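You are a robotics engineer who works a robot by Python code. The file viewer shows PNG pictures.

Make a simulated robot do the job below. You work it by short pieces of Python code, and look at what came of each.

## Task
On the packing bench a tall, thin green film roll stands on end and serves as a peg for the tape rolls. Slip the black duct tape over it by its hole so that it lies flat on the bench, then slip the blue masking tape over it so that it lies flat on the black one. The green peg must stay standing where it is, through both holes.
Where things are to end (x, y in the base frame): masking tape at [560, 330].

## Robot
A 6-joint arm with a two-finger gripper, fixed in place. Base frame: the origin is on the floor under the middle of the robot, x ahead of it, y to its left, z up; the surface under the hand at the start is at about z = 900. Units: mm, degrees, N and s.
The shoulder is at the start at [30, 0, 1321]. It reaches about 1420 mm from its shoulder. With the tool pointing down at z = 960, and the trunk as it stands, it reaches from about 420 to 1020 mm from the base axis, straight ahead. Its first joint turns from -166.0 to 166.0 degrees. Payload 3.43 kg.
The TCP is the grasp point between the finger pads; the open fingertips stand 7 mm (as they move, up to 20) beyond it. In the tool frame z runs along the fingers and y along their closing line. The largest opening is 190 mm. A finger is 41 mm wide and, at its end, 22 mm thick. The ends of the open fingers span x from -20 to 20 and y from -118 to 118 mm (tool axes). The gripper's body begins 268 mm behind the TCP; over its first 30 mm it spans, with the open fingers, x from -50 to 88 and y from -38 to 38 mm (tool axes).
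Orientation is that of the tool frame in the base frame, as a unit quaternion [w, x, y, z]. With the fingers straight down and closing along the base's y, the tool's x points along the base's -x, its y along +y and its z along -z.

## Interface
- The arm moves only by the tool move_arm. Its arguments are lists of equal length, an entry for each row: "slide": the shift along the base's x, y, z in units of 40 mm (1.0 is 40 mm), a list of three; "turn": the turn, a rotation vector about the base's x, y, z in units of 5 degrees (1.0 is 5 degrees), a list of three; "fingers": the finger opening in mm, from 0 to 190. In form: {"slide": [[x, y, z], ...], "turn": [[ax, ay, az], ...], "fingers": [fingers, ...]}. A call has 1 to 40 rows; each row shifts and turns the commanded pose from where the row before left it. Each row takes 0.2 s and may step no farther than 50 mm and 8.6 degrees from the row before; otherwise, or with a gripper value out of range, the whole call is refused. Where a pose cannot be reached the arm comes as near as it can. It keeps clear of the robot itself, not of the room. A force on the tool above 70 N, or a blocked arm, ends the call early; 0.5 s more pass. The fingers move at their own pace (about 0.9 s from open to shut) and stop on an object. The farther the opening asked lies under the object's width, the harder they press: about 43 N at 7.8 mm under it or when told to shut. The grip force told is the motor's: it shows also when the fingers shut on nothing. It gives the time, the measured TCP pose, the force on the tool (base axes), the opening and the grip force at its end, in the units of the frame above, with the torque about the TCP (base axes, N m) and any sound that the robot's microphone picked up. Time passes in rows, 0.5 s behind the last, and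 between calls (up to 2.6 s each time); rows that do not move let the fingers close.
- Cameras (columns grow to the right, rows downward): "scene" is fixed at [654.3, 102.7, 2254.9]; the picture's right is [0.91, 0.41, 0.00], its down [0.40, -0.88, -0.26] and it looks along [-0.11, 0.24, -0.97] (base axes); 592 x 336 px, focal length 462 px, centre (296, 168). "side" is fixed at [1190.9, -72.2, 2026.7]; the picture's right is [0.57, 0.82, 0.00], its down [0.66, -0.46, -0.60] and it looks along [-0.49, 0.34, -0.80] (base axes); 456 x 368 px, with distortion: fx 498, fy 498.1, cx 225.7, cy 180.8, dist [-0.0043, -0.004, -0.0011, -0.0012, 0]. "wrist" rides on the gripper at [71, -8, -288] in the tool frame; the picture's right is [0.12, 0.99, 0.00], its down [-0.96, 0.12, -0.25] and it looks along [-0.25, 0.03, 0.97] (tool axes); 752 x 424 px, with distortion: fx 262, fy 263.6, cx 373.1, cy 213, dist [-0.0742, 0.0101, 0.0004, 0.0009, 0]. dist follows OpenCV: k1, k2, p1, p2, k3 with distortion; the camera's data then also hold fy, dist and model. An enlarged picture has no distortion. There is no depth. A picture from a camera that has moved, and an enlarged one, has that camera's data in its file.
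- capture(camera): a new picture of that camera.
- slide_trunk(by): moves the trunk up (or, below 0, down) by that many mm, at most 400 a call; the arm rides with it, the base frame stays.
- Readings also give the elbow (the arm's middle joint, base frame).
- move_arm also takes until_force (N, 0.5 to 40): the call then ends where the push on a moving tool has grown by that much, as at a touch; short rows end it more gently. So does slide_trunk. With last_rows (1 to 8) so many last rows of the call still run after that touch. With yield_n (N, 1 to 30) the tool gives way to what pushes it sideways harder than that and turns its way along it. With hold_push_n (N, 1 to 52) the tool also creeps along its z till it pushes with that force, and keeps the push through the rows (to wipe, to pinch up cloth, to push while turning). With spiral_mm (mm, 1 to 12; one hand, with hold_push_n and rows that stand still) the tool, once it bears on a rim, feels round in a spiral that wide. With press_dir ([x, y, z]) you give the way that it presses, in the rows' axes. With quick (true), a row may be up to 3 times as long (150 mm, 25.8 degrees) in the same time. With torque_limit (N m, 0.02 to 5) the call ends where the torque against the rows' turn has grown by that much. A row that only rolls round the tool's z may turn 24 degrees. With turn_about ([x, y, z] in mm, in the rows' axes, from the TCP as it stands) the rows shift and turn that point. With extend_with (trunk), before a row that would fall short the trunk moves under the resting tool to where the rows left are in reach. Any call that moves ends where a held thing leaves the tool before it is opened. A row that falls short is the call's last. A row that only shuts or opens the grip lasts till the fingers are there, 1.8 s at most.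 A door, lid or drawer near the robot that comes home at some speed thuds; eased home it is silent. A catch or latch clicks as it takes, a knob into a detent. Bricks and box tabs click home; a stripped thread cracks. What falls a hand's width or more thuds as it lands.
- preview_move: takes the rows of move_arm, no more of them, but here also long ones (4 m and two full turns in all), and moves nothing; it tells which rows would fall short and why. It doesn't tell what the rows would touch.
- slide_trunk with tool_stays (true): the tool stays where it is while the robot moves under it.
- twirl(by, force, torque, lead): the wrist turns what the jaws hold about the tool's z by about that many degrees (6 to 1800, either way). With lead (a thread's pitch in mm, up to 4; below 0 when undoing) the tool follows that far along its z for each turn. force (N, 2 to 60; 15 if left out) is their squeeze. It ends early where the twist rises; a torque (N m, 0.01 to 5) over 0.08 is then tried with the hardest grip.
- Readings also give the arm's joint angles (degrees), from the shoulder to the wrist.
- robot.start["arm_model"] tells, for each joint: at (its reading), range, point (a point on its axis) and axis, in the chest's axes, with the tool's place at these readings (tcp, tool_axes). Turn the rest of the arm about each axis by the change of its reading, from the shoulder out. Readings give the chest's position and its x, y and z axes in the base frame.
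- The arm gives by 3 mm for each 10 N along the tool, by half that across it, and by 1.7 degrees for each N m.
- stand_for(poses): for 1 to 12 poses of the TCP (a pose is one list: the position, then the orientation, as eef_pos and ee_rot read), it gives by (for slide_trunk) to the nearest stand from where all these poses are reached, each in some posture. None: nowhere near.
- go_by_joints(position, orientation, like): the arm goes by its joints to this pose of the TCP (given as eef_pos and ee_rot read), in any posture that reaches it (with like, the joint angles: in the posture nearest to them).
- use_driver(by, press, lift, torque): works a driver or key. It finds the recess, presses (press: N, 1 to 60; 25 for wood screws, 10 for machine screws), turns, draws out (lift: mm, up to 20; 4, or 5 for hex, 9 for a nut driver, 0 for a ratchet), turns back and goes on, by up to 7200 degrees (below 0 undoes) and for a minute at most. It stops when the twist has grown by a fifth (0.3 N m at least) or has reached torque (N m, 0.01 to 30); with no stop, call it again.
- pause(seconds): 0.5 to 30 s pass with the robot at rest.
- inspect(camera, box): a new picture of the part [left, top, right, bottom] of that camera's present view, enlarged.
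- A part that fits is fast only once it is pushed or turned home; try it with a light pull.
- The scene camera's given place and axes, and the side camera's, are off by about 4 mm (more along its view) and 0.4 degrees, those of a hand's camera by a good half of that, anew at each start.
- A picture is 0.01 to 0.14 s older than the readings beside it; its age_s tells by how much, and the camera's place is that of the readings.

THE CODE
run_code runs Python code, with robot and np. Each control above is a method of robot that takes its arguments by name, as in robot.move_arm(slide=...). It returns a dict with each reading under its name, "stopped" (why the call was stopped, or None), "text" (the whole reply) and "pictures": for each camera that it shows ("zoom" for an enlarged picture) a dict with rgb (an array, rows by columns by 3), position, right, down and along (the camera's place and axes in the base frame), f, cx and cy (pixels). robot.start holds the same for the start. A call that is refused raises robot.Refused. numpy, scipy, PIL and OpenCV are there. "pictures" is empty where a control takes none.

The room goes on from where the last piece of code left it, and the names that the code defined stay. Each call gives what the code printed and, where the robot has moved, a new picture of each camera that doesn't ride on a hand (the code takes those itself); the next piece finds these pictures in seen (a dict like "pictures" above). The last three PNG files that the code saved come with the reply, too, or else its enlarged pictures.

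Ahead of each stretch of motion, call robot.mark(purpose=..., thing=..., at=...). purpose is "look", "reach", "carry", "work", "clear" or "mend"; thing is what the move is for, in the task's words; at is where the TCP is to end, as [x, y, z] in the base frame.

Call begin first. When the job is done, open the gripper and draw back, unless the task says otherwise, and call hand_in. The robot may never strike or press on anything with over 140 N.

Request:
begin()

```text
The code runs in /workdir/runs/start0.
time_s: 0.0
eef_pos: [525.1, 556.3, 1240.4]
ee_rot: [0.0, 0.0, 1.0, -0.001]
wrist_force: [-0.2, -0.3, -0.4]
ft_torque: [0.02, -0.01, 0.0]
grip_width: 189.8
finger_force: 0.1
joint angles: [-48.4, 31.0, 0.0, 82.4, 0.0, 66.6, 48.4]
elbow: [249.7, 246.1, 1787.2]
trunk travel left (down, up): [-298.0, 142.0]
chest position: [0.4, 0.5, 1319.6]
chest axes: [[1.0, 0.0, -0.0006], [0.0, 1.0, -0.0001], [0.0006, 0.0001, 1.0]]
at 0 s; pictures: scene, side
```

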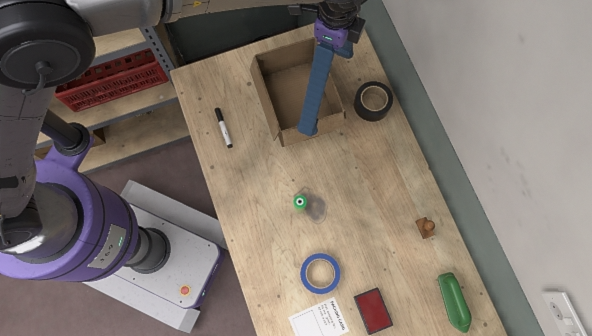

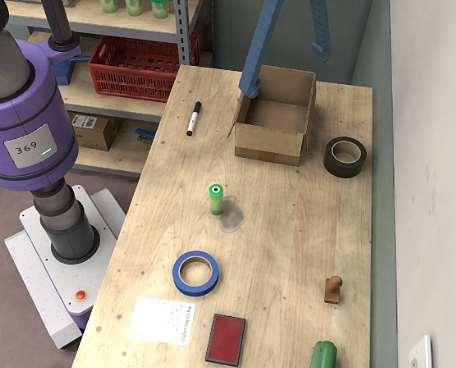

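```python
import numpy as np, cv2
from PIL import Image
print(robot.start.keys())
print(robot.start['arm_model'])
for k,p in robot.start['pictures'].items():
    print(k,{a:b for a,b in p.items() if a!='rgb'})
def save(p,name):
    Image.fromarray(np.asarray(p['rgb']).astype(np.uint8)).save(name)
z1=robot.inspect(camera='scene',box=[265,170,345,240]); print(z1['text']); print({a:b for a,b in z1['pictures']['zoom'].items() if a!='rgb'}, z1['pictures']['zoom']['rgb'].shape)
z2=robot.inspect(camera='scene',box=[335,65,415,135])
z3=robot.inspect(camera='scene',box=[280,240,360,310])
save(z1['pictures']['zoom'],'z1.png');save(z2['pictures']['zoom'],'z2.png');save(z3['pictures']['zoom'],'z3.png')
```

```text
dict_keys(['stopped', 'text', 'time_s', 'eef_pos', 'ee_rot', 'wrist_force', 'ft_torque', 'grip_width', 'finger_force', 'joint angles', 'elbow', 'trunk travel left (down, up)', 'chest position', 'chest axes', 'pictures', 'arm_model'])
{'at': [-48.37, 30.99, 0.0, 82.44, 0.0, 66.57, 48.36], 'range': [[-164.0, 164.0], [-84.0, 118.0], [0.0, 0.0], [2.0, 147.0], [-164.0, 164.0], [-115.0, 115.0], [-172.0, 172.0]], 'point': [[29.3, -0.1, -176.5], [29.2, -0.2, 1.5], [87.6, 65.6, 148.2], [249.5, 248.0, 467.2], [345.2, 355.7, 453.8], [523.6, 556.2, 337.7], [523.6, 556.3, 267.7]], 'axis': [[0.0006, 0.0001, -1.0], [-0.7474, 0.6644, -0.0004], [0.0, 0.0, 0.0], [-0.7474, 0.6644, -0.0004], [0.6099, 0.6858, -0.3971], [-0.7474, 0.6644, -0.0004], [0.0007, 0.0001, -1.0]], 'slides': [False, False, False, False, False, False, False], 'tcp': [523.8, 556.3, -77.3], 'tool_axes': [[-1.0, -0.0001, -0.0007], [-0.0001, 1.0, 0.0001], [0.0007, 0.0001, -1.0]]}
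scene {'position': array([ 654.3,  102.7, 2254.9]), 'right': array([0.9109, 0.4126, 0.    ]), 'down': array([ 0.3982, -0.8793, -0.2614]), 'along': array([-0.1078,  0.2381, -0.9652]), 'f': 461.6, 'cx': 296.0, 'cy': 168.0, 'age_s': 0.043}
wrist {'position': array([ 454.8,  547.7, 1527.7]), 'right': array([-1.197e-01,  9.928e-01,  1.000e-04]), 'down': array([0.9619, 0.1159, 0.2476]), 'along': array([ 0.2459,  0.0298, -0.9688]), 'f': 262.0, 'cx': 373.1, 'cy': 213.0, 'fy': 263.6, 'dist': array([-0.0742,  0.0101,  0.0004,  0.0009,  0.    ]), 'model': 'radial', 'age_s': 0.018}
side {'position': array([1190.9,  -72.2, 2026.7]), 'right': array([0.57  , 0.8216, 0.    ]), 'down': array([ 0.6579, -0.4564, -0.5991]), 'along': array([-0.4922,  0.3415, -0.8007]), 'f': 498.0, 'cx': 225.7, 'cy': 180.8, 'fy': 498.1, 'dist': array([-0.0043, -0.004 , -0.0011, -0.0012,  0.    ]), 'model': 'radial', 'age_s': 0.015}
4.80 times; it has an f, cx and cy of its own
{'position': array([ 654.3,  102.7, 2254.9]), 'right': array([0.9109, 0.4126, 0.    ]), 'down': array([ 0.3982, -0.8793, -0.2614]), 'along': array([-0.1078,  0.2381, -0.9652]), 'f': 2215.6, 'cx': 252.8, 'cy': -9.6, 'age_s': 0.043} (336, 592, 3)
at 0 s; pictures: z1.png, z2.png, z3.png
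```

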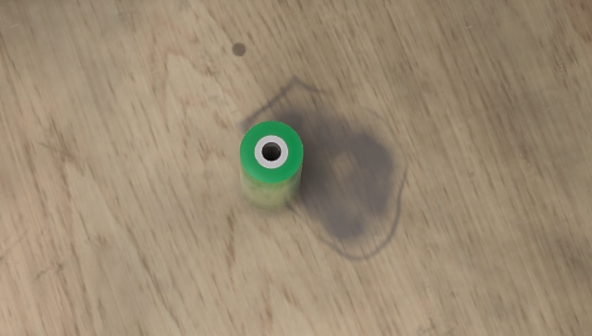

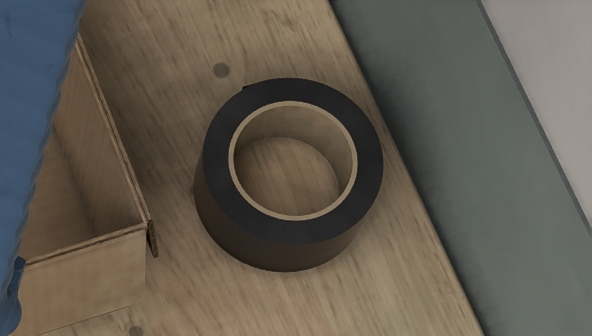

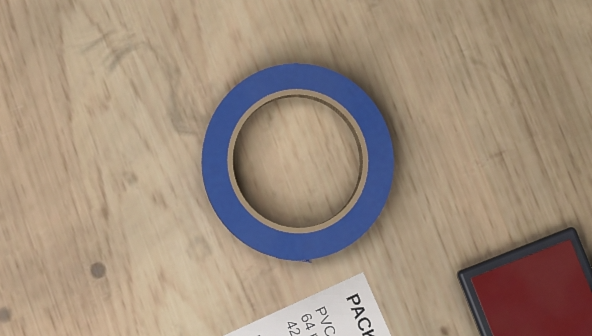

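```python
s1=robot.inspect(camera='side',box=[178,170,254,232])
s2=robot.inspect(camera='side',box=[307,126,383,188])
s3=robot.inspect(camera='side',box=[158,242,234,304])
for s in (z1,z2,z3,s1,s2,s3): print({a:b for a,b in s['pictures']['zoom'].items() if a in('f','cx','cy')}, s['pictures']['zoom']['rgb'].shape)
save(s1['pictures']['zoom'],'s1.png');save(s2['pictures']['zoom'],'s2.png');save(s3['pictures']['zoom'],'s3.png')
```

```text
{'f': 2215.6, 'cx': 252.8, 'cy': -9.6} (336, 592, 3)
{'f': 2215.6, 'cx': -83.2, 'cy': 494.4} (336, 592, 3)
{'f': 2215.6, 'cx': 180.8, 'cy': -345.6} (336, 592, 3)
{'f': 2989.4, 'cx': 286.0, 'cy': 65.0} (373, 456, 3)
{'f': 2979.7, 'cx': -487.0, 'cy': 328.3} (373, 456, 3)
{'f': 2986.2, 'cx': 405.7, 'cy': -367.0} (373, 456, 3)
at 0 s; pictures: s1.png, s2.png, s3.png
```

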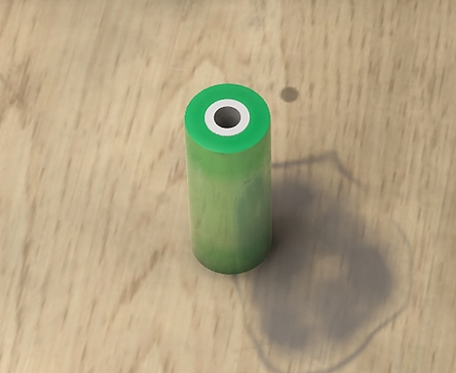

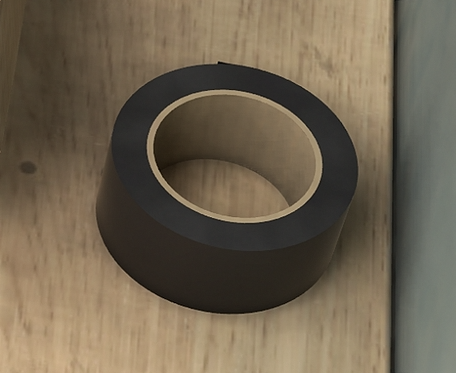

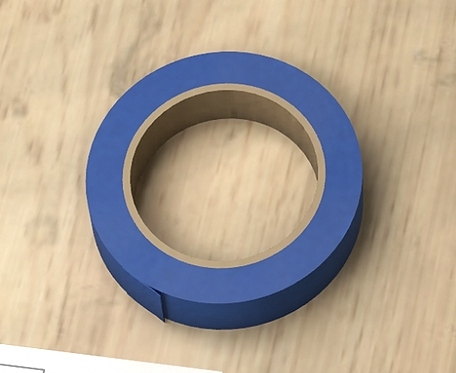

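```python
w0=robot.capture(camera='wrist'); save(w0['pictures']['wrist'],'w0.png')
```

```text
at 0 s; pictures: w0.png
```

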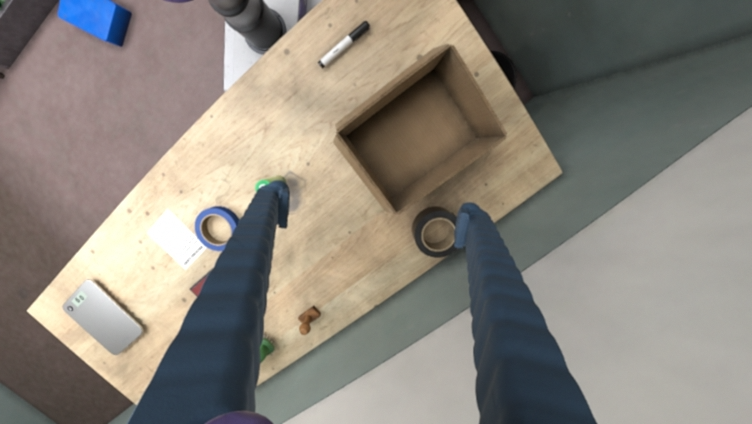

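```python
def ray(p,u,v):
    f=p['f']; fy=p.get('fy',f)
    if 'dist' in p:
        K=np.array([[f,0,p['cx']],[0,fy,p['cy']],[0,0,1.]])
        x,y=cv2.undistortPoints(np.array([[[u,v]]],float),K,np.array(p['dist'],float)).ravel()
    else: x=(u-p['cx'])/f; y=(v-p['cy'])/fy
    d=np.array(p['along'])+x*np.array(p['right'])+y*np.array(p['down'])
    return np.array(p['position'],float), d/np.linalg.norm(d)
def onz(p,u,v,z):
    o,d=ray(p,u,v); return o+d*(z-o[2])/d[2]
def tri(*obs):
    A=np.zeros((3,3));b=np.zeros(3);rs=[]
    for p,u,v in obs:
        o,d=ray(p,u,v);M=np.eye(3)-np.outer(d,d);A+=M;b+=M@o;rs.append((o,M))
    X=np.linalg.solve(A,b); return X.round(1),[round(np.linalg.norm(M@(X-o)),1) for o,M in rs]
def proj(p,X):
    X=np.atleast_2d(X)-p['position']
    c=np.stack([X@p['right'],X@p['down'],X@p['along']],1)
    f=p['f']; fy=p.get('fy',f)
    K=np.array([[f,0,p['cx']],[0,fy,p['cy']],[0,0,1.]])
    return cv2.projectPoints(c,np.zeros(3),np.zeros(3),K,np.array(p.get('dist',np.zeros(5)),float))[0].reshape(-1,2)
Z1,Z2,Z3,S1,S2,S3=[s['pictures']['zoom'] for s in (z1,z2,z3,s1,s2,s3)]
print('peg top',tri((Z1,271.3,151.5),(S1,227.3,117.5)))
print('black',tri((Z2,292.8,160.5),(S2,234.5,156)))
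print('blue',tri((Z3,297.5,161),(S3,224,175.5)))
print('knot near peg',tri((Z1,239,49),(S1,289.5,94)))
print('peg base front',onz(S1,230,274,900))
print('peg dia',np.linalg.norm(onz(S1,185,118,1010)-onz(S1,271,118,1010)))
print('black dia',np.linalg.norm(onz(S2,111,156,950)-onz(S2,359,156,950)), np.linalg.norm(onz(Z2,203,160,950)-onz(Z2,383,160,950)))
print('blue dia',np.linalg.norm(onz(S3,86,176,925)-onz(S3,362,176,925)), np.linalg.norm(onz(Z3,202,161,925)-onz(Z3,394,161,925)))
```

```text
peg top (array([563.2, 331.6, 991.9]), [np.float64(1.0), np.float64(1.0)])
black (array([636.1, 728. , 943.6]), [np.float64(1.2), np.float64(1.2)])
blue (array([695.3, 180.3, 921. ]), [np.float64(1.2), np.float64(1.2)])
knot near peg (array([510.9, 400.3, 896.7]), [np.float64(1.1), np.float64(1.1)])
peg base front [579.96078911 321.20310978 900.        ]
peg dia 36.04941673097301
black dia 116.9759724297012 114.51469362029673
blue dia 111.93577095793887 112.43798591902107
at 0 s; pictures: none, as the robot has not moved
```

```python
a=robot.inspect(camera='side',box=[215,20,395,180])['pictures']['zoom']; save(a,'a.png')
b=robot.inspect(camera='scene',box=[230,10,430,160])['pictures']['zoom']; save(b,'b.png')
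c=robot.inspect(camera='wrist',box=[230,130,530,300])['pictures']['zoom']; save(c,'c.png')
```

```text
at 0 s; pictures: a.png, b.png, c.png
```

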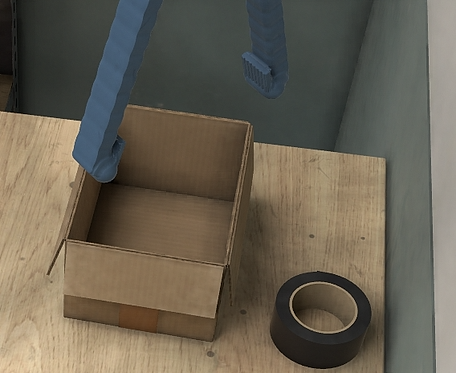

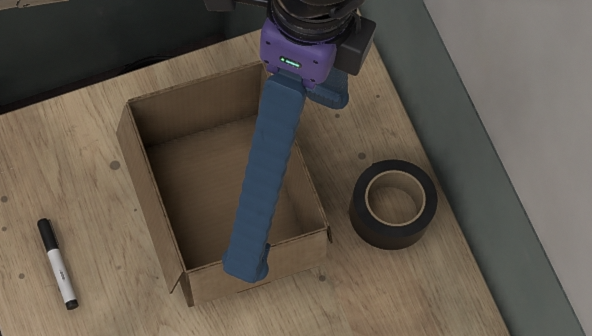

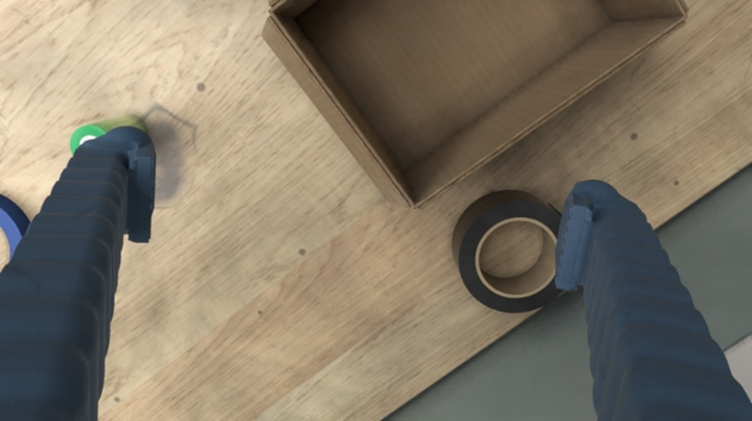

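```python
print('box near right top',tri((a,229,266),(b,326,228),(c,413,205)))
print('box near left top',tri((a,66,239),(b,184,273)))
print('box far left top',tri((a,126,104),(b,129,101)))
print('box far right top',tri((a,251,123),(c,686,15)))
print('bench edge',onz(a,385,158,897),onz(a,384,370,897),onz(b,500,325,897), onz(c,385,420,897),onz(c,750,163,897))
# wall line (grey/white) : intersect planes
def plane(p,a1,a2):
    o,d1=ray(p,*a1);_,d2=ray(p,*a2);n=np.cross(d1,d2);n/=np.linalg.norm(n);return n,n@o
n1,k1=plane(a,(427,5),(434,370)); n2,k2=plane(b,(423,0),(590,313))
W0=w0['pictures']['wrist']
n3,k3=plane(W0,(300,402),(750,110))
for (na,ka),(nb,kb) in (((n1,k1),(n2,k2)),((n1,k1),(n3,k3)),((n2,k2),(n3,k3))):
    dd=np.cross(na,nb);dd/=np.linalg.norm(dd)
    X=np.linalg.solve(np.array([na,nb,dd]),[ka,kb,dd@np.array([636,728,1000])]);print('wall',X.round(0),dd.round(3))
from scipy.optimize import least_squares
from scipy.ndimage import map_coordinates, gaussian_filter
def fitcircle(ps,c0,r0,win=3.0,fixz=None,ang=None):
    c=np.array(c0,float);r=r0
    for it in range(3):
        obs=[]
        for p in ps:
            im=gaussian_filter(np.asarray(p['rgb']).astype(float),(0.8,0.8,0))
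            for t in (np.linspace(0,2*np.pi,72,endpoint=False) if ang is None else ang):
                rr=np.linspace(r-win,r+win,41)
                P=c+np.outer(rr,[np.cos(t),np.sin(t),0]);uv=proj(p,P)
                vals=np.stack([map_coordinates(im[...,k],[uv[:,1],uv[:,0]],order=1) for k in range(3)],1)
                g=np.linalg.norm(vals[2:]-vals[:-2],axis=1);i=g.argmax()+1
                obs.append(ray(p,*uv[i]))
        O=np.array([o for o,d in obs]);D=np.array([d for o,d in obs])
        def res(x):
            z=x[2] if fixz is None else fixz
            P=O+D*((z-O[:,2])/D[:,2])[:,None];return np.hypot(P[:,0]-x[0],P[:,1]-x[1])-x[3]
        s=least_squares(res,[*c,r],loss='soft_l1',f_scale=0.5);c=s.x[:3];r=s.x[3]
    return c.round(1),round(r,2),np.median(abs(s.fun)).round(2)
print('peg',fitcircle([Z1,S1],[563.2,331.6,992],18.3))
print('black out',fitcircle([Z2,S2],[636.1,728,943.6],57.5))
print('black core',fitcircle([Z2,S2],[636.1,728,943.6],41,2))
print('black in',fitcircle([Z2,S2],[636.1,728,943.6],37.5,1.5))
print('blue out',fitcircle([Z3,S3],[695.3,180.3,921],56))
print('blue core',fitcircle([Z3,S3],[695.3,180.3,921],41,2))
```

```text
box near right top (array([ 574.6,  609.1, 1037.4]), [np.float64(4.7), np.float64(2.3), np.float64(3.0)])
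box near left top (array([ 435.3,  482.1, 1037.1]), [np.float64(2.3), np.float64(2.3)])
box far left top (array([ 268.2,  685.8, 1020.8]), [np.float64(12.4), np.float64(12.4)])
box far right top (array([ 406.2,  790.1, 1038.7]), [np.float64(3.2), np.float64(3.2)])
bench edge [ 458.5038819 1025.0837304  897.       ] [728.66606539 755.29159354 897.        ] [835.65909624 633.58521336 897.        ] [860.16621416 626.85728604 897.        ] [523.29993815 956.44343251 897.        ]
wall [ 679.  801. 1126.] [ 0.647 -0.735  0.205]
wall [ 706.  795. 1072.] [-0.71   0.704  0.037]
wall [ 718.  821. 1038.] [-0.774  0.605  0.185]
peg (array([563.2, 331.3, 992. ]), np.float64(18.33), np.float64(0.66))
black out (array([635.6, 727.3, 945. ]), np.float64(57.87), np.float64(0.8))
black core (array([636. , 727.6, 945.1]), np.float64(41.16), np.float64(0.71))
black in (array([636.2, 728.6, 944.8]), np.float64(38.46), np.float64(0.43))
blue out (array([694.9, 180.2, 922. ]), np.float64(56.39), np.float64(0.71))
blue core (array([695.8, 181.1, 923.3]), np.float64(40.94), np.float64(0.43))
at 0 s; pictures: none, as the robot has not moved
```

```python
d=robot.inspect(camera='scene',box=[270,0,390,70])['pictures']['zoom']; save(d,'d.png')
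for z in (1480,1510,1540,1570,1600):
    print(z,onz(b,375,22,z).round(0),onz(b,360,73,z).round(0),onz(b,338,65,z).round(0),onz(b,205,8,z).round(0), proj(b,[525.1,556.3,z]).round(0))
from scipy.spatial.transform import Rotation as R
def quat(yaw):
    q=(R.from_euler('z',yaw,degrees=True)*R.from_quat([0,1,0,0])).as_quat(); return [q[3],q[0],q[1],q[2]]
print(robot.stand_for(poses=[[636,728,930]+quat(45),[636,728,1100]+quat(45),[563,331,1060]+quat(45),[563,331,930]+quat(45),[695,180,920]+quat(45)])['text'])
print(robot.preview_move(slide=[[111/40,172/40,-140/40],[0,0,-170/40],[0,0,170/40],[-73/40,-397/40,0],[0,0,-170/40]],turn=[[0,0,9]]+[[0,0,0]]*4,fingers=[160]*5)['text'])
```

```text
1480 [ 567.  615. 1480.] [ 574.  565. 1480.] [ 554.  564. 1480.] [ 430.  567. 1480.] [[302.  59.]]
1510 [ 571.  595. 1510.] [ 577.  547. 1510.] [ 558.  546. 1510.] [ 439.  549. 1510.] [[305.  40.]]
1540 [ 574.  575. 1540.] [ 580.  529. 1540.] [ 562.  528. 1540.] [ 447.  531. 1540.] [[308.  18.]]
1570 [ 577.  555. 1570.] [ 583.  511. 1570.] [ 566.  510. 1570.] [ 456.  513. 1570.] [[312.  -4.]]
1600 [ 581.  535. 1600.] [ 587.  493. 1600.] [ 570.  492. 1600.] [ 465.  495. 1600.] [[315. -29.]]
by: 100.0
every row is in reach
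at 0 s; pictures: scene, side, d.png
```

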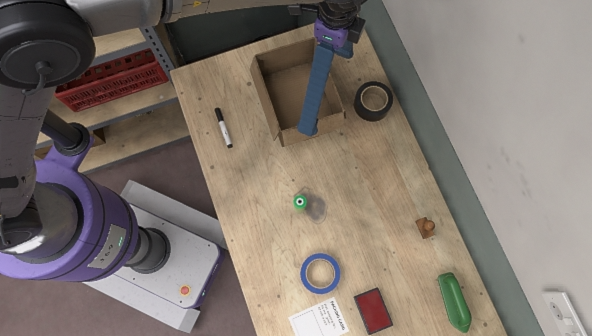

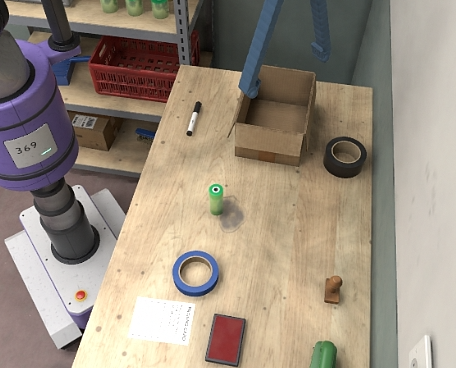

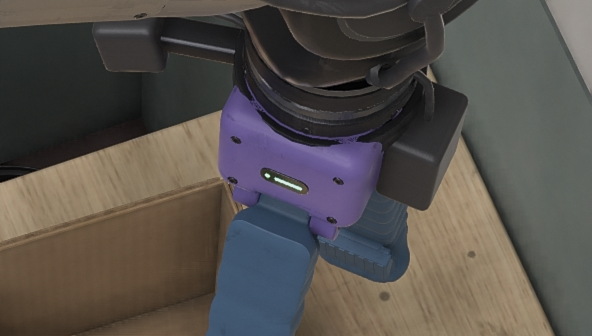

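```python
e=robot.inspect(camera='side',box=[285,10,355,72])['pictures']['zoom']; save(e,'e.png')
f=robot.inspect(camera='wrist',box=[410,190,530,260])['pictures']['zoom']; save(f,'f.png')
g=robot.inspect(camera='wrist',box=[220,170,340,240])['pictures']['zoom']; save(g,'g.png')
T=np.array([525.1,556.3,1240.4])
for dz in (-7,0,15,30):
    print(dz,proj(e,[T+[-20,95,dz],T+[20,95,dz]]).round(0).tolist(),proj(f,[T+[-20,95,dz],T+[20,95,dz]]).round(0).tolist(),proj(g,[T+[-20,-95,dz],T+[20,-95,dz]]).round(0).tolist())
pts=np.array([T,[636,728,1100],[636,728,930],[636,728,1100],[563,331,1060],[563,331,930],[563,331,1040],[695,180,1000],[695,180,918],[695,180,1040],[563,331,1040],[563,331,966]])
print(robot.preview_move(slide=(np.diff(pts,axis=0)/40).tolist(),turn=[[0,0,9]]+[[0,0,0]]*(len(pts)-2),fingers=[160]*(len(pts)-1))['text'])
```

```text
-7 [[160.0, 275.0], [225.0, 328.0]] [[289.0, 74.0], [250.0, 267.0]] [[457.0, 79.0], [448.0, 279.0]]
0 [[162.0, 261.0], [228.0, 315.0]] [[301.0, 82.0], [260.0, 279.0]] [[446.0, 84.0], [437.0, 288.0]]
15 [[167.0, 231.0], [233.0, 285.0]] [[327.0, 99.0], [283.0, 306.0]] [[420.0, 95.0], [412.0, 310.0]]
30 [[172.0, 201.0], [239.0, 254.0]] [[357.0, 119.0], [309.0, 336.0]] [[391.0, 108.0], [383.0, 334.0]]
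every row is in reach
at 0 s; pictures: scene, side, e.png, f.png, g.png
```

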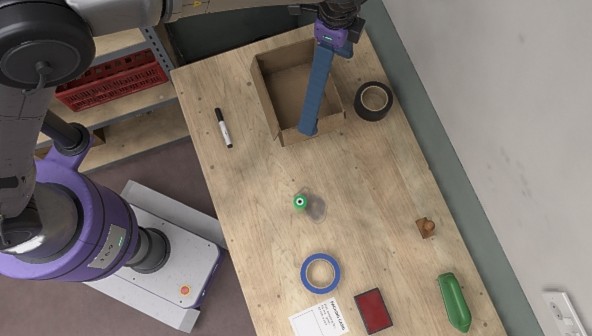

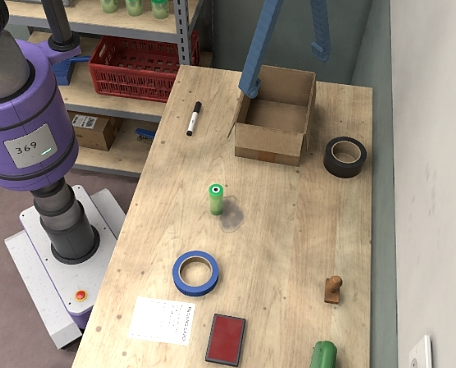

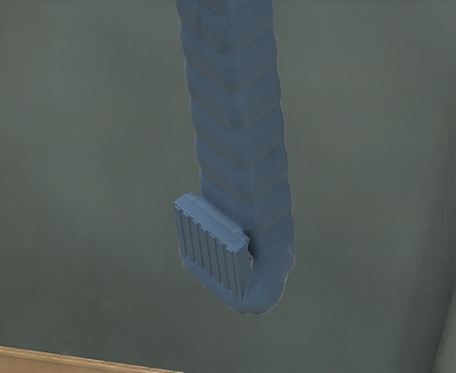

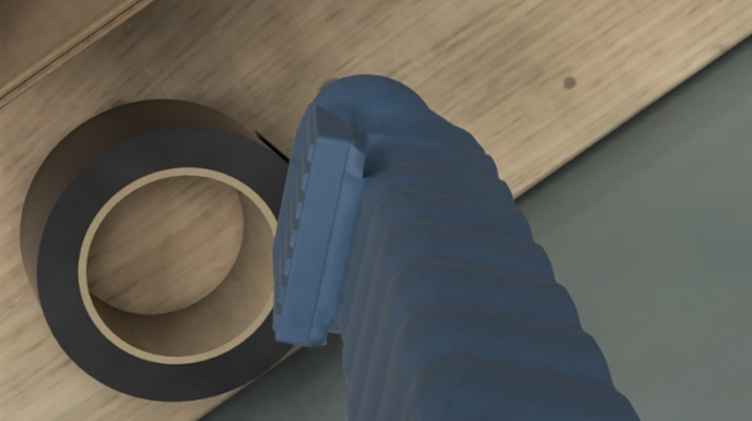

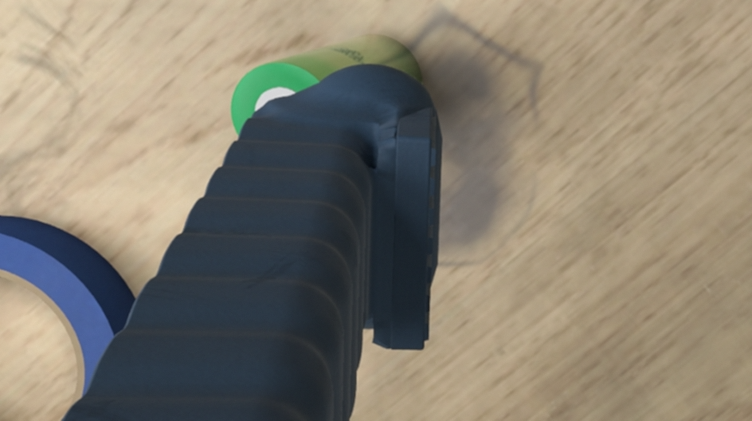

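```python
from math import comb
cur=dict(p=T.copy(),yaw=0.0,g=190.0)
def bez(P,n=200):
    P=np.array(P,float);k=len(P)-1;t=np.linspace(0,1,n)[:,None]
    return sum(comb(k,i)*t**i*(1-t)**(k-i)*P[i] for i in range(k+1))
def plan(ctrl,yaw=None,g=None,step=38,turn_by=0.6,g_win=(0,0.7),minrows=3):
    C=bez([cur['p']]+list(ctrl));s=np.r_[0,np.cumsum(np.linalg.norm(np.diff(C,axis=0),axis=1))]
    n=minrows
    while True:
        i=np.arange(n)+0.5; w=np.minimum(1,np.minimum(i/2.5,(n-i)/3.0)); 
        if s[-1]*w.max()/w.sum()<=step: break
        n+=1
    u=np.r_[0,np.cumsum(w)/w.sum()]
    P=np.stack([np.interp(u*s[-1],s,C[:,k]) for k in range(3)],1)
    yaw=cur['yaw'] if yaw is None else yaw; g=cur['g'] if g is None else g
    tt=np.linspace(0,1,n+1)
    Y=cur['yaw']+(yaw-cur['yaw'])*np.clip(tt/turn_by,0,1)
    G=cur['g']+(g-cur['g'])*np.clip((tt-g_win[0])/(g_win[1]-g_win[0]),0,1)
    return P,Y,G
def show(r):
    print({k:r[k] for k in ('stopped','time_s','eef_pos','ee_rot','wrist_force','ft_torque','grip_width','finger_force')})
    if 'sound' in r['text'].lower() or r['stopped']: print(r['text'])
def run(P,Y,G,**kw):
    r=robot.move_arm(slide=(np.diff(P,axis=0)/40).tolist(),turn=[[0,0,float(a)/5] for a in np.diff(Y)],fingers=[float(x) for x in G[1:]],**kw)
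    cur.update(p=P[-1].copy() if not r['stopped'] else np.array(r['eef_pos'],float),yaw=Y[-1],g=G[-1]); show(r); return r
P,Y,G=plan([[590,657,1225],[635,727,1160],[636,728,1080],[636,728,990]],yaw=45,g=156,turn_by=0.55)
print(np.c_[P,Y,G].round(0))
robot.mark(purpose='reach',thing='black duct tape',at=[636,728,928])
r=run(P,Y,G)
w1=robot.capture(camera='wrist')['pictures']['wrist'];save(w1,'w1.png')
w1z=robot.inspect(camera='wrist',box=[250,190,490,330])['pictures']['zoom'];save(w1z,'w1z.png')
```

```text
[[ 525.  556. 1240.    0.  190.]
 [ 529.  562. 1239.    6.  186.]
 [ 540.  580. 1236.   13.  183.]
 [ 559.  609. 1226.   19.  179.]
 [ 577.  636. 1213.   25.  175.]
 [ 593.  662. 1195.   31.  171.]
 [ 608.  684. 1172.   38.  168.]
 [ 619.  703. 1144.   44.  164.]
 [ 628.  716. 1112.   45.  160.]
 [ 633.  723. 1078.   45.  156.]
 [ 635.  727. 1043.   45.  156.]
 [ 636.  728. 1014.   45.  156.]
 [ 636.  728.  996.   45.  156.]
 [ 636.  728.  990.   45.  156.]]
{'stopped': None, 'time_s': 3.8, 'eef_pos': [635.3, 726.9, 990.9], 'ee_rot': [0.0, -0.384, 0.923, 0.001], 'wrist_force': [0.2, -0.5, 0.5], 'ft_torque': [0.01, -0.01, 0.0], 'grip_width': 156.1, 'finger_force': 0.1}
at 4 s; pictures: scene, side, w1.png, w1z.png
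```

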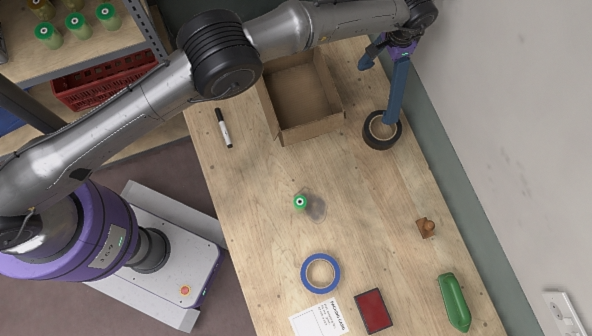

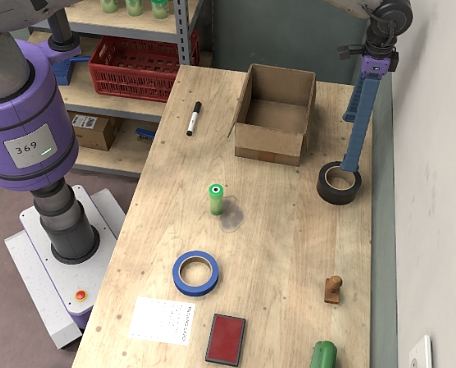

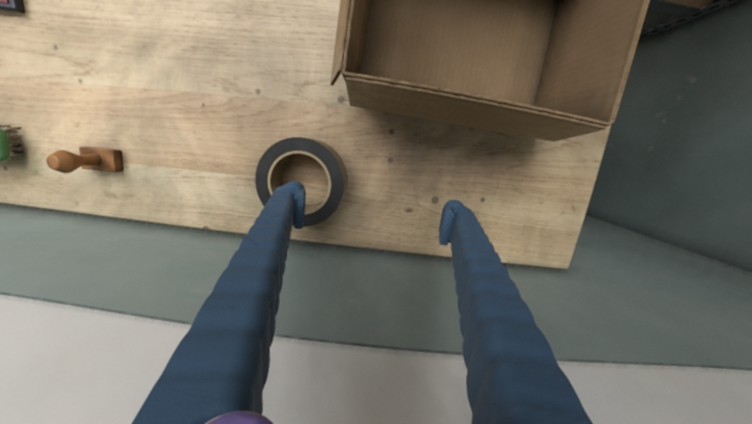

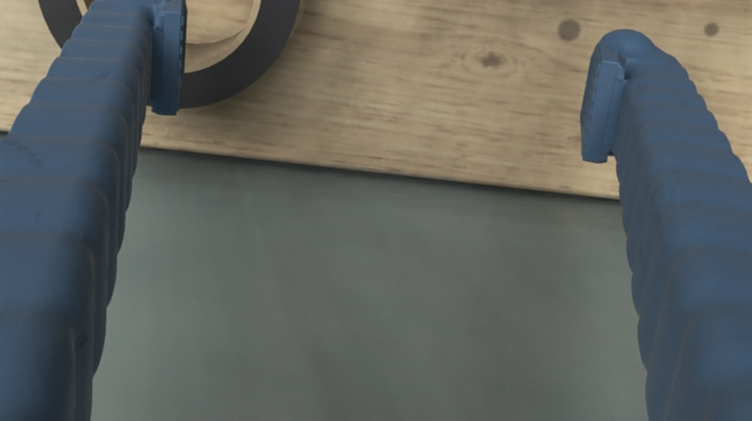

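```python
def zoom(cam,X,hw,hh):
    p=robot.capture(camera=cam)['pictures'][cam];u,v=proj(p,np.array(X,float))[0]
    return robot.inspect(camera=cam,box=[int(u-hw),int(v-hh),int(u+hw),int(v+hh)])['pictures']['zoom']
X0,_=tri((seen['scene'],382.5,128),(seen['side'],340,178));print(X0,_)
A=zoom('scene',X0,50,30);B=zoom('side',X0,38,31);C=zoom('wrist',X0,100,56)
save(A,'A.png');save(B,'B.png');save(C,'C.png')
print('fixed',fitcircle([A,B],[X0[0],X0[1],945],41,3),fitcircle([A,B],[X0[0],X0[1],945],57.5,3))
print('wrist',fitcircle([C],[X0[0],X0[1],947],41.2,2.5,fixz=947),fitcircle([C],[X0[0],X0[1],947],57.5,3,fixz=947))
print('peg',fitcircle([zoom('scene',[563,331,992],50,30),zoom('side',[563,331,992],38,31)],[563.2,331.6,992],18.3))
print('blue',fitcircle([zoom('scene',[695,180,921],50,30),zoom('side',[695,180,921],38,31)],[695.3,180.3,921],56))
```

```text
[694.7 649.5 943.5] [np.float64(2.0), np.float64(2.0)]
fixed (array([695.2, 650.4, 945.2]), np.float64(41.0), np.float64(0.57)) (array([694.8, 650.4, 944.8]), np.float64(57.79), np.float64(0.78))
wrist (array([694. , 649.1, 947. ]), np.float64(39.37), np.float64(0.46)) (array([693.6, 647.4, 947. ]), np.float64(57.32), np.float64(0.08))
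peg (array([563.3, 331.5, 991.9]), np.float64(18.3), np.float64(0.7))
blue (array([694.9, 180.2, 922. ]), np.float64(56.38), np.float64(0.73))
at 4 s; pictures: A.png, B.png, C.png
```

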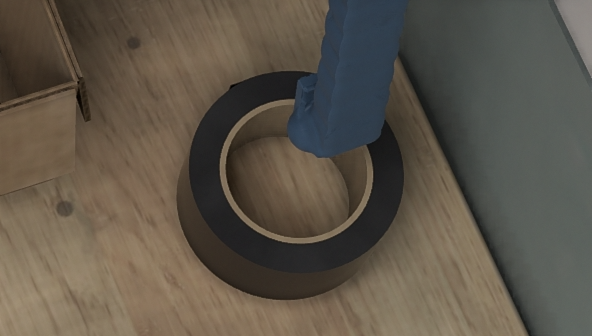

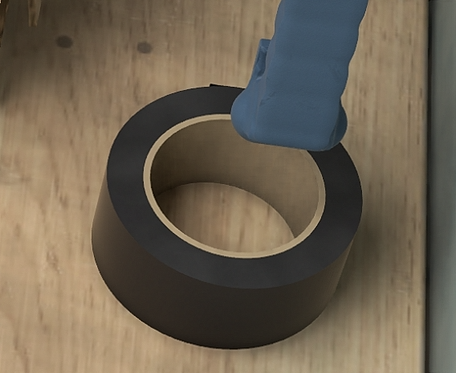

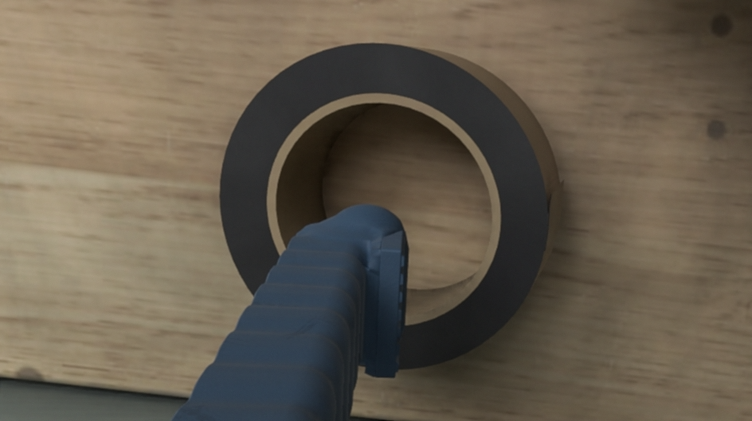

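```python
robot.mark(purpose='reach',thing='black duct tape',at=[694.5,649,928])
r=run(*plan([[680,669,992],[694.5,649,990],[694.5,649,972]],step=34))
C=zoom('wrist',[694,648,947],100,56)
c,rad,q=fitcircle([C],[693.6,647.4,947],57.4,3,fixz=947);print(c,rad,q)
if np.hypot(c[0]-694,c[1]-648)<4 and q<0.6 and abs(rad-57.4)<1.5:
    r=run(*plan([[694.5,649,928]],step=18))
C=zoom('wrist',[694,648,947],100,56);save(C,'C.png')
print(fitcircle([C],[693.6,647.4,947],57.4,3,fixz=947))
B=zoom('side',[694,648,930],50,41);save(B,'B.png')
```

```text
{'stopped': None, 'time_s': 5.3, 'eef_pos': [695.1, 647.8, 973.5], 'ee_rot': [-0.001, -0.384, 0.923, 0.002], 'wrist_force': [-0.1, 0.3, -0.2], 'ft_torque': [0.02, 0.03, -0.01], 'grip_width': 156.1, 'finger_force': 0.0}
[694.1 648.3 947. ] 57.51 0.03
{'stopped': None, 'time_s': 6.4, 'eef_pos': [693.8, 646.9, 930.7], 'ee_rot': [-0.001, -0.384, 0.923, 0.001], 'wrist_force': [0.4, 0.5, 0.1], 'ft_torque': [0.04, -0.02, 0.0], 'grip_width': 156.1, 'finger_force': 0.1}
(array([694.2, 648.5, 946.8]), np.float64(57.83), np.float64(0.06))
at 6 s; pictures: scene, side, C.png, B.png
```

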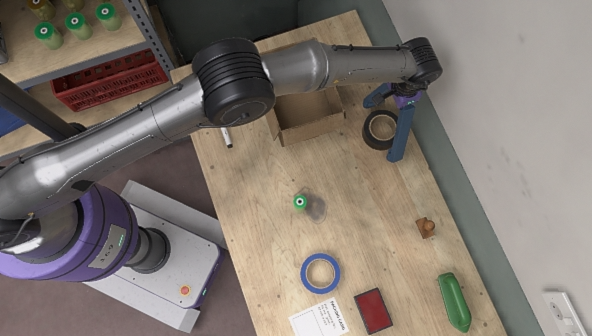

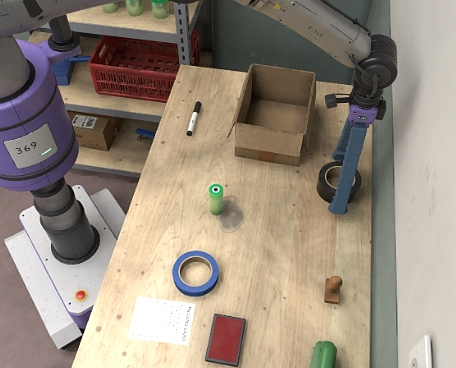

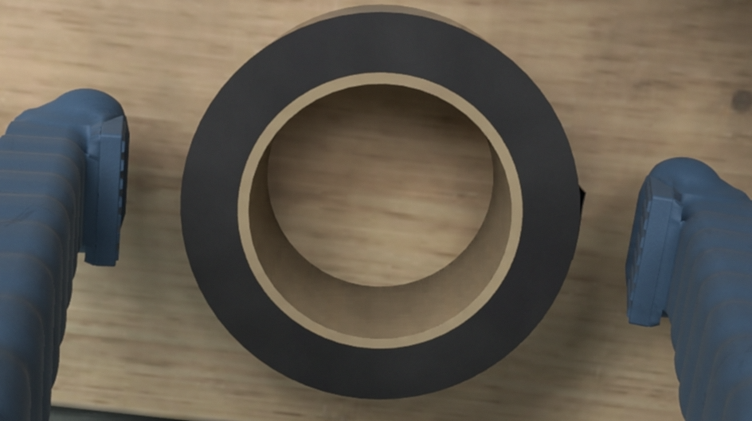

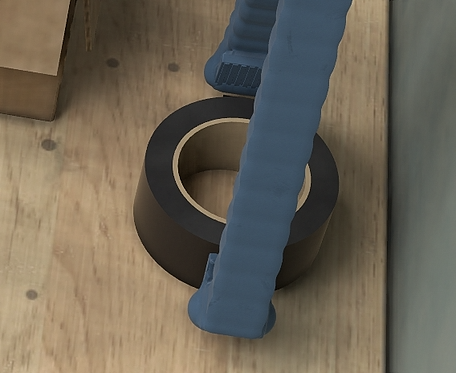

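```python
def grip(g):
    r=robot.move_arm(slide=[[0,0,0]],turn=[[0,0,0]],fingers=[g]);cur['g']=g;show(r);return r
r=grip(106)
C=zoom('wrist',[694,648,947],110,62);save(C,'C.png')
cg=fitcircle([C],[694,648,947],57.6,3,fixz=947);print(cg)
P,Y,G=plan([[694.5,649,1050],[770,550,1080],[640,410,1070],[562.5,330,1055]])
tn=np.c_[(P[:,0]-P[:,1])*.7071,(P[:,0]+P[:,1])*.7071]
print(np.c_[P,tn].round(0))
print('flap tip',tri((a,216,318),(b,323,266)), 'stamp',tri((seen['scene'],430,226),(seen['side'],336,281)))
```

```text
{'stopped': None, 'time_s': 7.1, 'eef_pos': [693.3, 647.3, 931.0], 'ee_rot': [-0.003, -0.385, 0.923, 0.001], 'wrist_force': [-0.8, -0.9, 0.9], 'ft_torque': [0.03, -0.11, 0.02], 'grip_width': 117.5, 'finger_force': 42.4}
(array([ 693.4,  649.3, 2289.6]), np.float64(57.75), np.float64(0.02))
[[ 694.  649.  928.   32.  950.]
 [ 695.  649.  935.   32.  950.]
 [ 696.  647.  957.   35.  949.]
 [ 701.  636.  991.   46.  946.]
 [ 707.  615. 1019.   65.  935.]
 [ 710.  586. 1040.   87.  916.]
 [ 706.  553. 1054.  108.  890.]
 [ 697.  519. 1061.  125.  860.]
 [ 682.  486. 1065.  139.  826.]
 [ 665.  455. 1066.  148.  792.]
 [ 645.  425. 1066.  155.  756.]
 [ 623.  396. 1064.  160.  721.]
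 [ 599.  369. 1061.  163.  685.]
 [ 579.  347. 1058.  164.  655.]
 [ 567.  334. 1056.  164.  637.]
 [ 562.  330. 1055.  164.  631.]]
flap tip (array([586.9, 590.8, 966.9]), [np.float64(4.7), np.float64(4.7)]) stamp (array([922. , 423.6, 965.6]), [np.float64(1.4), np.float64(1.4)])
at 7 s; pictures: scene, side, C.png
```

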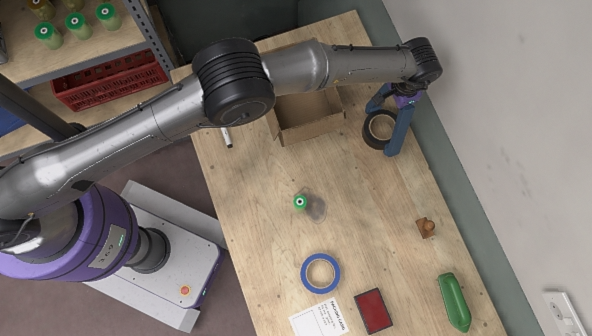

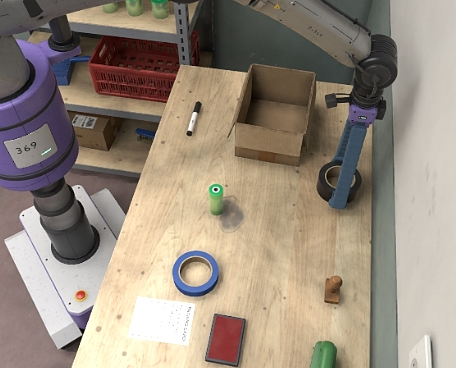

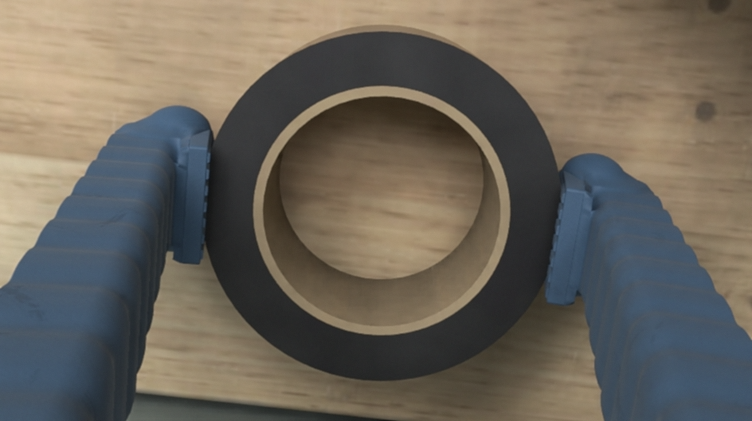

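```python
def fitcircle(ps,c0,r0,win=3.0,fixz=None,ang=None):
    c=np.array(c0,float);r=r0
    for it in range(3):
        obs=[]
        for p in ps:
            im=gaussian_filter(np.asarray(p['rgb']).astype(float),(0.8,0.8,0))
            for t in (np.linspace(0,2*np.pi,72,endpoint=False) if ang is None else ang):
                rr=np.linspace(r-win,r+win,41)
                uv=proj(p,c+np.outer(rr,[np.cos(t),np.sin(t),0]))
                vals=np.stack([map_coordinates(im[...,k],[uv[:,1],uv[:,0]],order=1) for k in range(3)],1)
                i=np.linalg.norm(vals[2:]-vals[:-2],axis=1).argmax()+1
                obs.append(ray(p,*uv[i]))
        O=np.array([o for o,d in obs]);D=np.array([d for o,d in obs])
        def res(x):
            z=x[3] if fixz is None else fixz
            Q=O+D*((z-O[:,2])/D[:,2])[:,None];return np.hypot(Q[:,0]-x[0],Q[:,1]-x[1])-x[2]
        s=least_squares(res,[c[0],c[1],r]+([c[2]] if fixz is None else []),loss='cauchy',f_scale=0.7)
        c=np.array([s.x[0],s.x[1],s.x[3] if fixz is None else fixz]);r=s.x[2]
    return c.round(1),round(float(r),2),round(float(np.median(abs(s.fun))),2)
robot.mark(purpose='carry',thing='black duct tape',at=[562.5,330,930])
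r=run(P,Y,G)
C=zoom('wrist',[562,330,1030],110,62);save(C,'C.png')
B=zoom('side',[562,330,1000],76,62);save(B,'B.png')
A=zoom('scene',[562,330,1000],70,40);save(A,'A.png')
tp=np.array(r['eef_pos'])
print('tape',fitcircle([C],[tp[0],tp[1]+2,tp[2]+16],57.7,3,fixz=tp[2]+16))
print('peg',fitcircle([C],[562.5,330,994],18.3,3,fixz=994))
```

```text
{'stopped': None, 'time_s': 10.6, 'eef_pos': [561.7, 330.0, 1056.6], 'ee_rot': [-0.003, -0.385, 0.923, 0.001], 'wrist_force': [0.5, 0.1, -2.5], 'ft_torque': [0.02, 0.02, -0.02], 'grip_width': 116.8, 'finger_force': 42.0}
tape (array([ 562.5,  329.7, 1072.6]), 57.75, 0.01)
peg (array([563.9, 330.6, 994. ]), 18.07, 0.03)
at 11 s; pictures: scene, side, C.png, B.png, A.png
```

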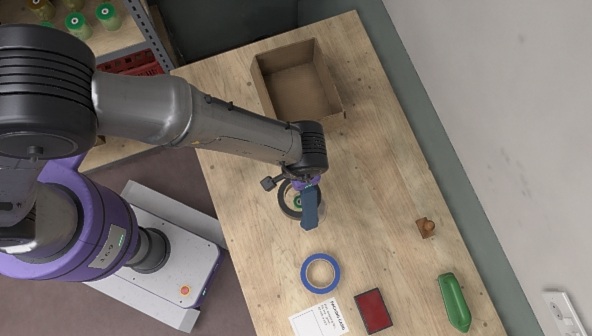

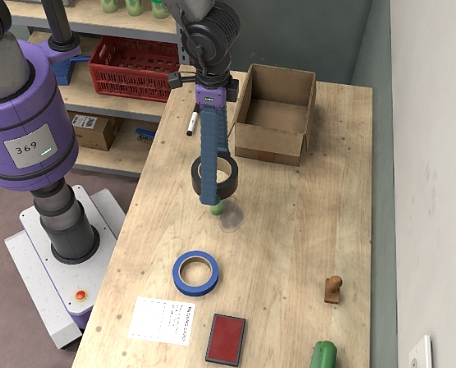

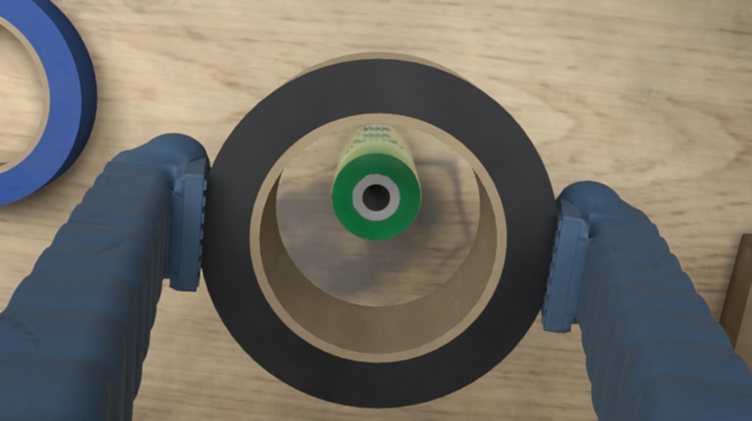

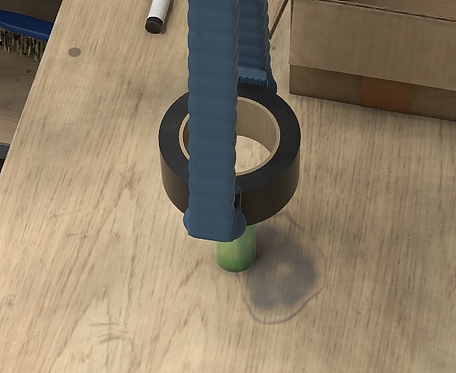

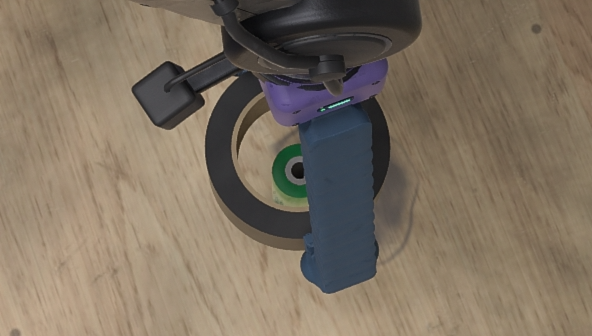

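```python
robot.mark(purpose='carry',thing='black duct tape',at=[562.5,330.5,930])
r=run(*plan([[562.5,330.5,937]],step=24))
def touch(dz,n,F):
    P=cur['p']+np.outer(np.linspace(0,1,n+1),[0,0,-dz]);return run(P,np.full(n+1,cur['yaw']),np.full(n+1,cur['g']),until_force=F)
if not r['stopped']: r=touch(15,6,3)
B=zoom('side',[562,330,940],60,49);save(B,'B.png')
C=zoom('wrist',[562,330,947],110,62);save(C,'C.png')
print('tape',fitcircle([C],[562.5,330,947],57.7,3,fixz=947))
print('peg',fitcircle([C],[563.5,330.5,993],18.3,3,fixz=993))
print('blue',fitcircle([zoom('scene',[695,180,921],50,30),zoom('side',[695,180,921],38,31)],[695.3,180.3,921],56))
```

```text
{'stopped': None, 'time_s': 12.6, 'eef_pos': [561.9, 330.8, 938.3], 'ee_rot': [-0.002, -0.385, 0.923, 0.0], 'wrist_force': [-0.2, 1.2, -2.9], 'ft_torque': [-0.05, 0.03, 0.02], 'grip_width': 116.8, 'finger_force': 41.9}
{'stopped': "stopped in row 5: the force on the tool changed by as much as was asked; the commanded pose now lies on the row's line, as far along as the tool got", 'time_s': 14.1, 'eef_pos': [561.2, 329.4, 931.0], 'ee_rot': [-0.003, -0.385, 0.923, 0.0], 'wrist_force': [0.2, -0.1, -3.5], 'ft_torque': [0.0, -0.01, 0.01], 'grip_width': 116.8, 'finger_force': 41.7}
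time_s: 14.1
eef_pos: [561.2, 329.4, 931.0]
ee_rot: [-0.003, -0.385, 0.923, 0.0]
wrist_force: [0.2, -0.1, -3.5]
ft_torque: [0.0, -0.01, 0.01]
grip_width: 116.8
finger_force: 41.7
joint angles: [-31.8, 41.1, 0.0, 114.7, 0.2, 24.3, -13.5]
elbow: [376.7, 215.2, 1718.7]
joints allow a turn about the tool's z of: [180.0, -160.0]
trunk travel left (down, up): [-298.0, 142.0]
chest position: [-0.5, 0.5, 1319.6]
chest axes: [[1.0, 0.0, -0.0008], [0.0, 1.0, -0.0002], [0.0008, 0.0002, 1.0]]
stopped in row 5: the force on the tool changed by as much as was asked; the commanded pose now lies on the row's line, as far along as the tool got
tape (array([560.8, 330.6, 947. ]), 57.49, 0.04)
peg (array([563.6, 331.4, 993. ]), 18.49, 0.16)
blue (array([694.8, 179.8, 922.1]), 56.36, 0.52)
at 14 s; pictures: scene, side, B.png, C.png
```

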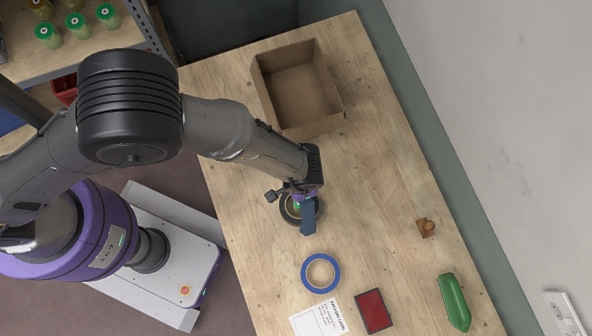

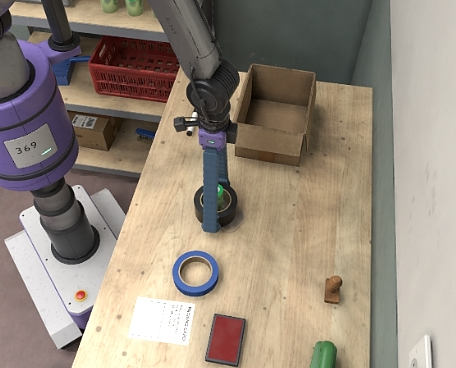

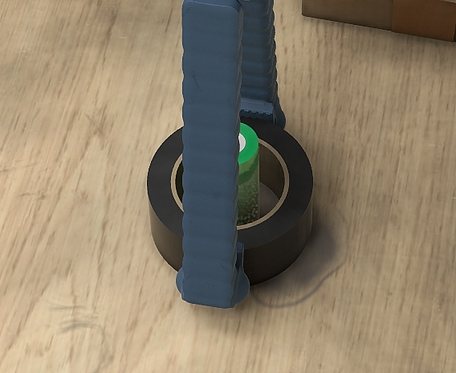

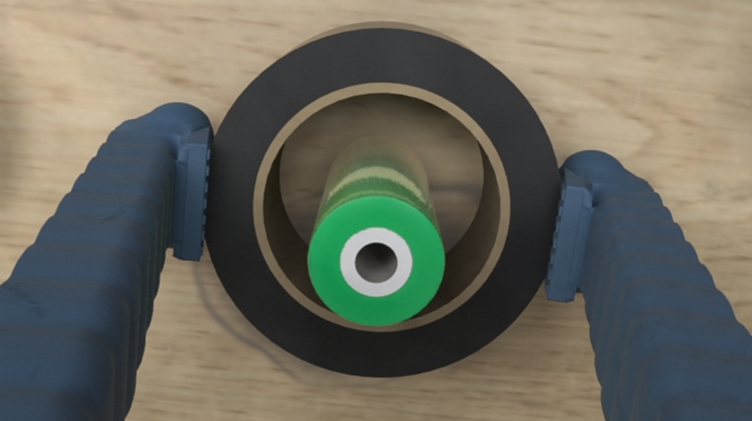

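```python
cur['p']=np.array([562.0,330.0,929.7])
robot.mark(purpose='clear',thing='black duct tape',at=[562,330,1015])
r=grip(152)
r=run(*plan([[562,330,1015]],step=34))
robot.mark(purpose='reach',thing='blue masking tape',at=[695,180,920])
P,Y,G=plan([[575,315,1045],[695,180,1065],[695,180,1010],[695,180,955]],step=36)
print(np.c_[P,np.hypot(P[:,0]-562,P[:,1]-330)].round(0))
r=run(P,Y,G)
C=zoom('wrist',[695,180,923],110,62);save(C,'C.png')
B=zoom('side',[695,180,930],50,41);save(B,'B.png')
print('blue wrist',fitcircle([C],[695,180,923],56.3,3,fixz=923))
```

```text
{'stopped': None, 'time_s': 14.7, 'eef_pos': [561.0, 331.4, 930.0], 'ee_rot': [-0.003, -0.385, 0.923, 0.0], 'wrist_force': [-0.3, 0.2, -0.1], 'ft_torque': [-0.03, 0.01, 0.03], 'grip_width': 151.6, 'finger_force': 0.0}
{'stopped': None, 'time_s': 16.1, 'eef_pos': [561.4, 330.4, 1015.3], 'ee_rot': [-0.002, -0.385, 0.923, 0.0], 'wrist_force': [0.1, -0.3, -0.4], 'ft_torque': [-0.01, 0.01, 0.02], 'grip_width': 151.6, 'finger_force': 0.0}
[[ 562.  330. 1015.    0.]
 [ 565.  326. 1020.    5.]
 [ 578.  312. 1029.   24.]
 [ 601.  286. 1037.   59.]
 [ 624.  259. 1041.   94.]
 [ 648.  233. 1039.  130.]
 [ 671.  207. 1029.  164.]
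 [ 689.  187. 1007.  191.]
 [ 694.  181.  979.  200.]
 [ 695.  180.  961.  200.]
 [ 695.  180.  955.  200.]]
{'stopped': None, 'time_s': 18.6, 'eef_pos': [693.2, 181.3, 954.4], 'ee_rot': [-0.003, -0.385, 0.923, 0.001], 'wrist_force': [-1.0, -0.8, 0.7], 'ft_torque': [-0.03, -0.01, -0.04], 'grip_width': 151.6, 'finger_force': 0.0}
blue wrist (array([696.5, 180.6, 923. ]), 56.28, 0.14)
at 19 s; pictures: scene, side, C.png, B.png
```

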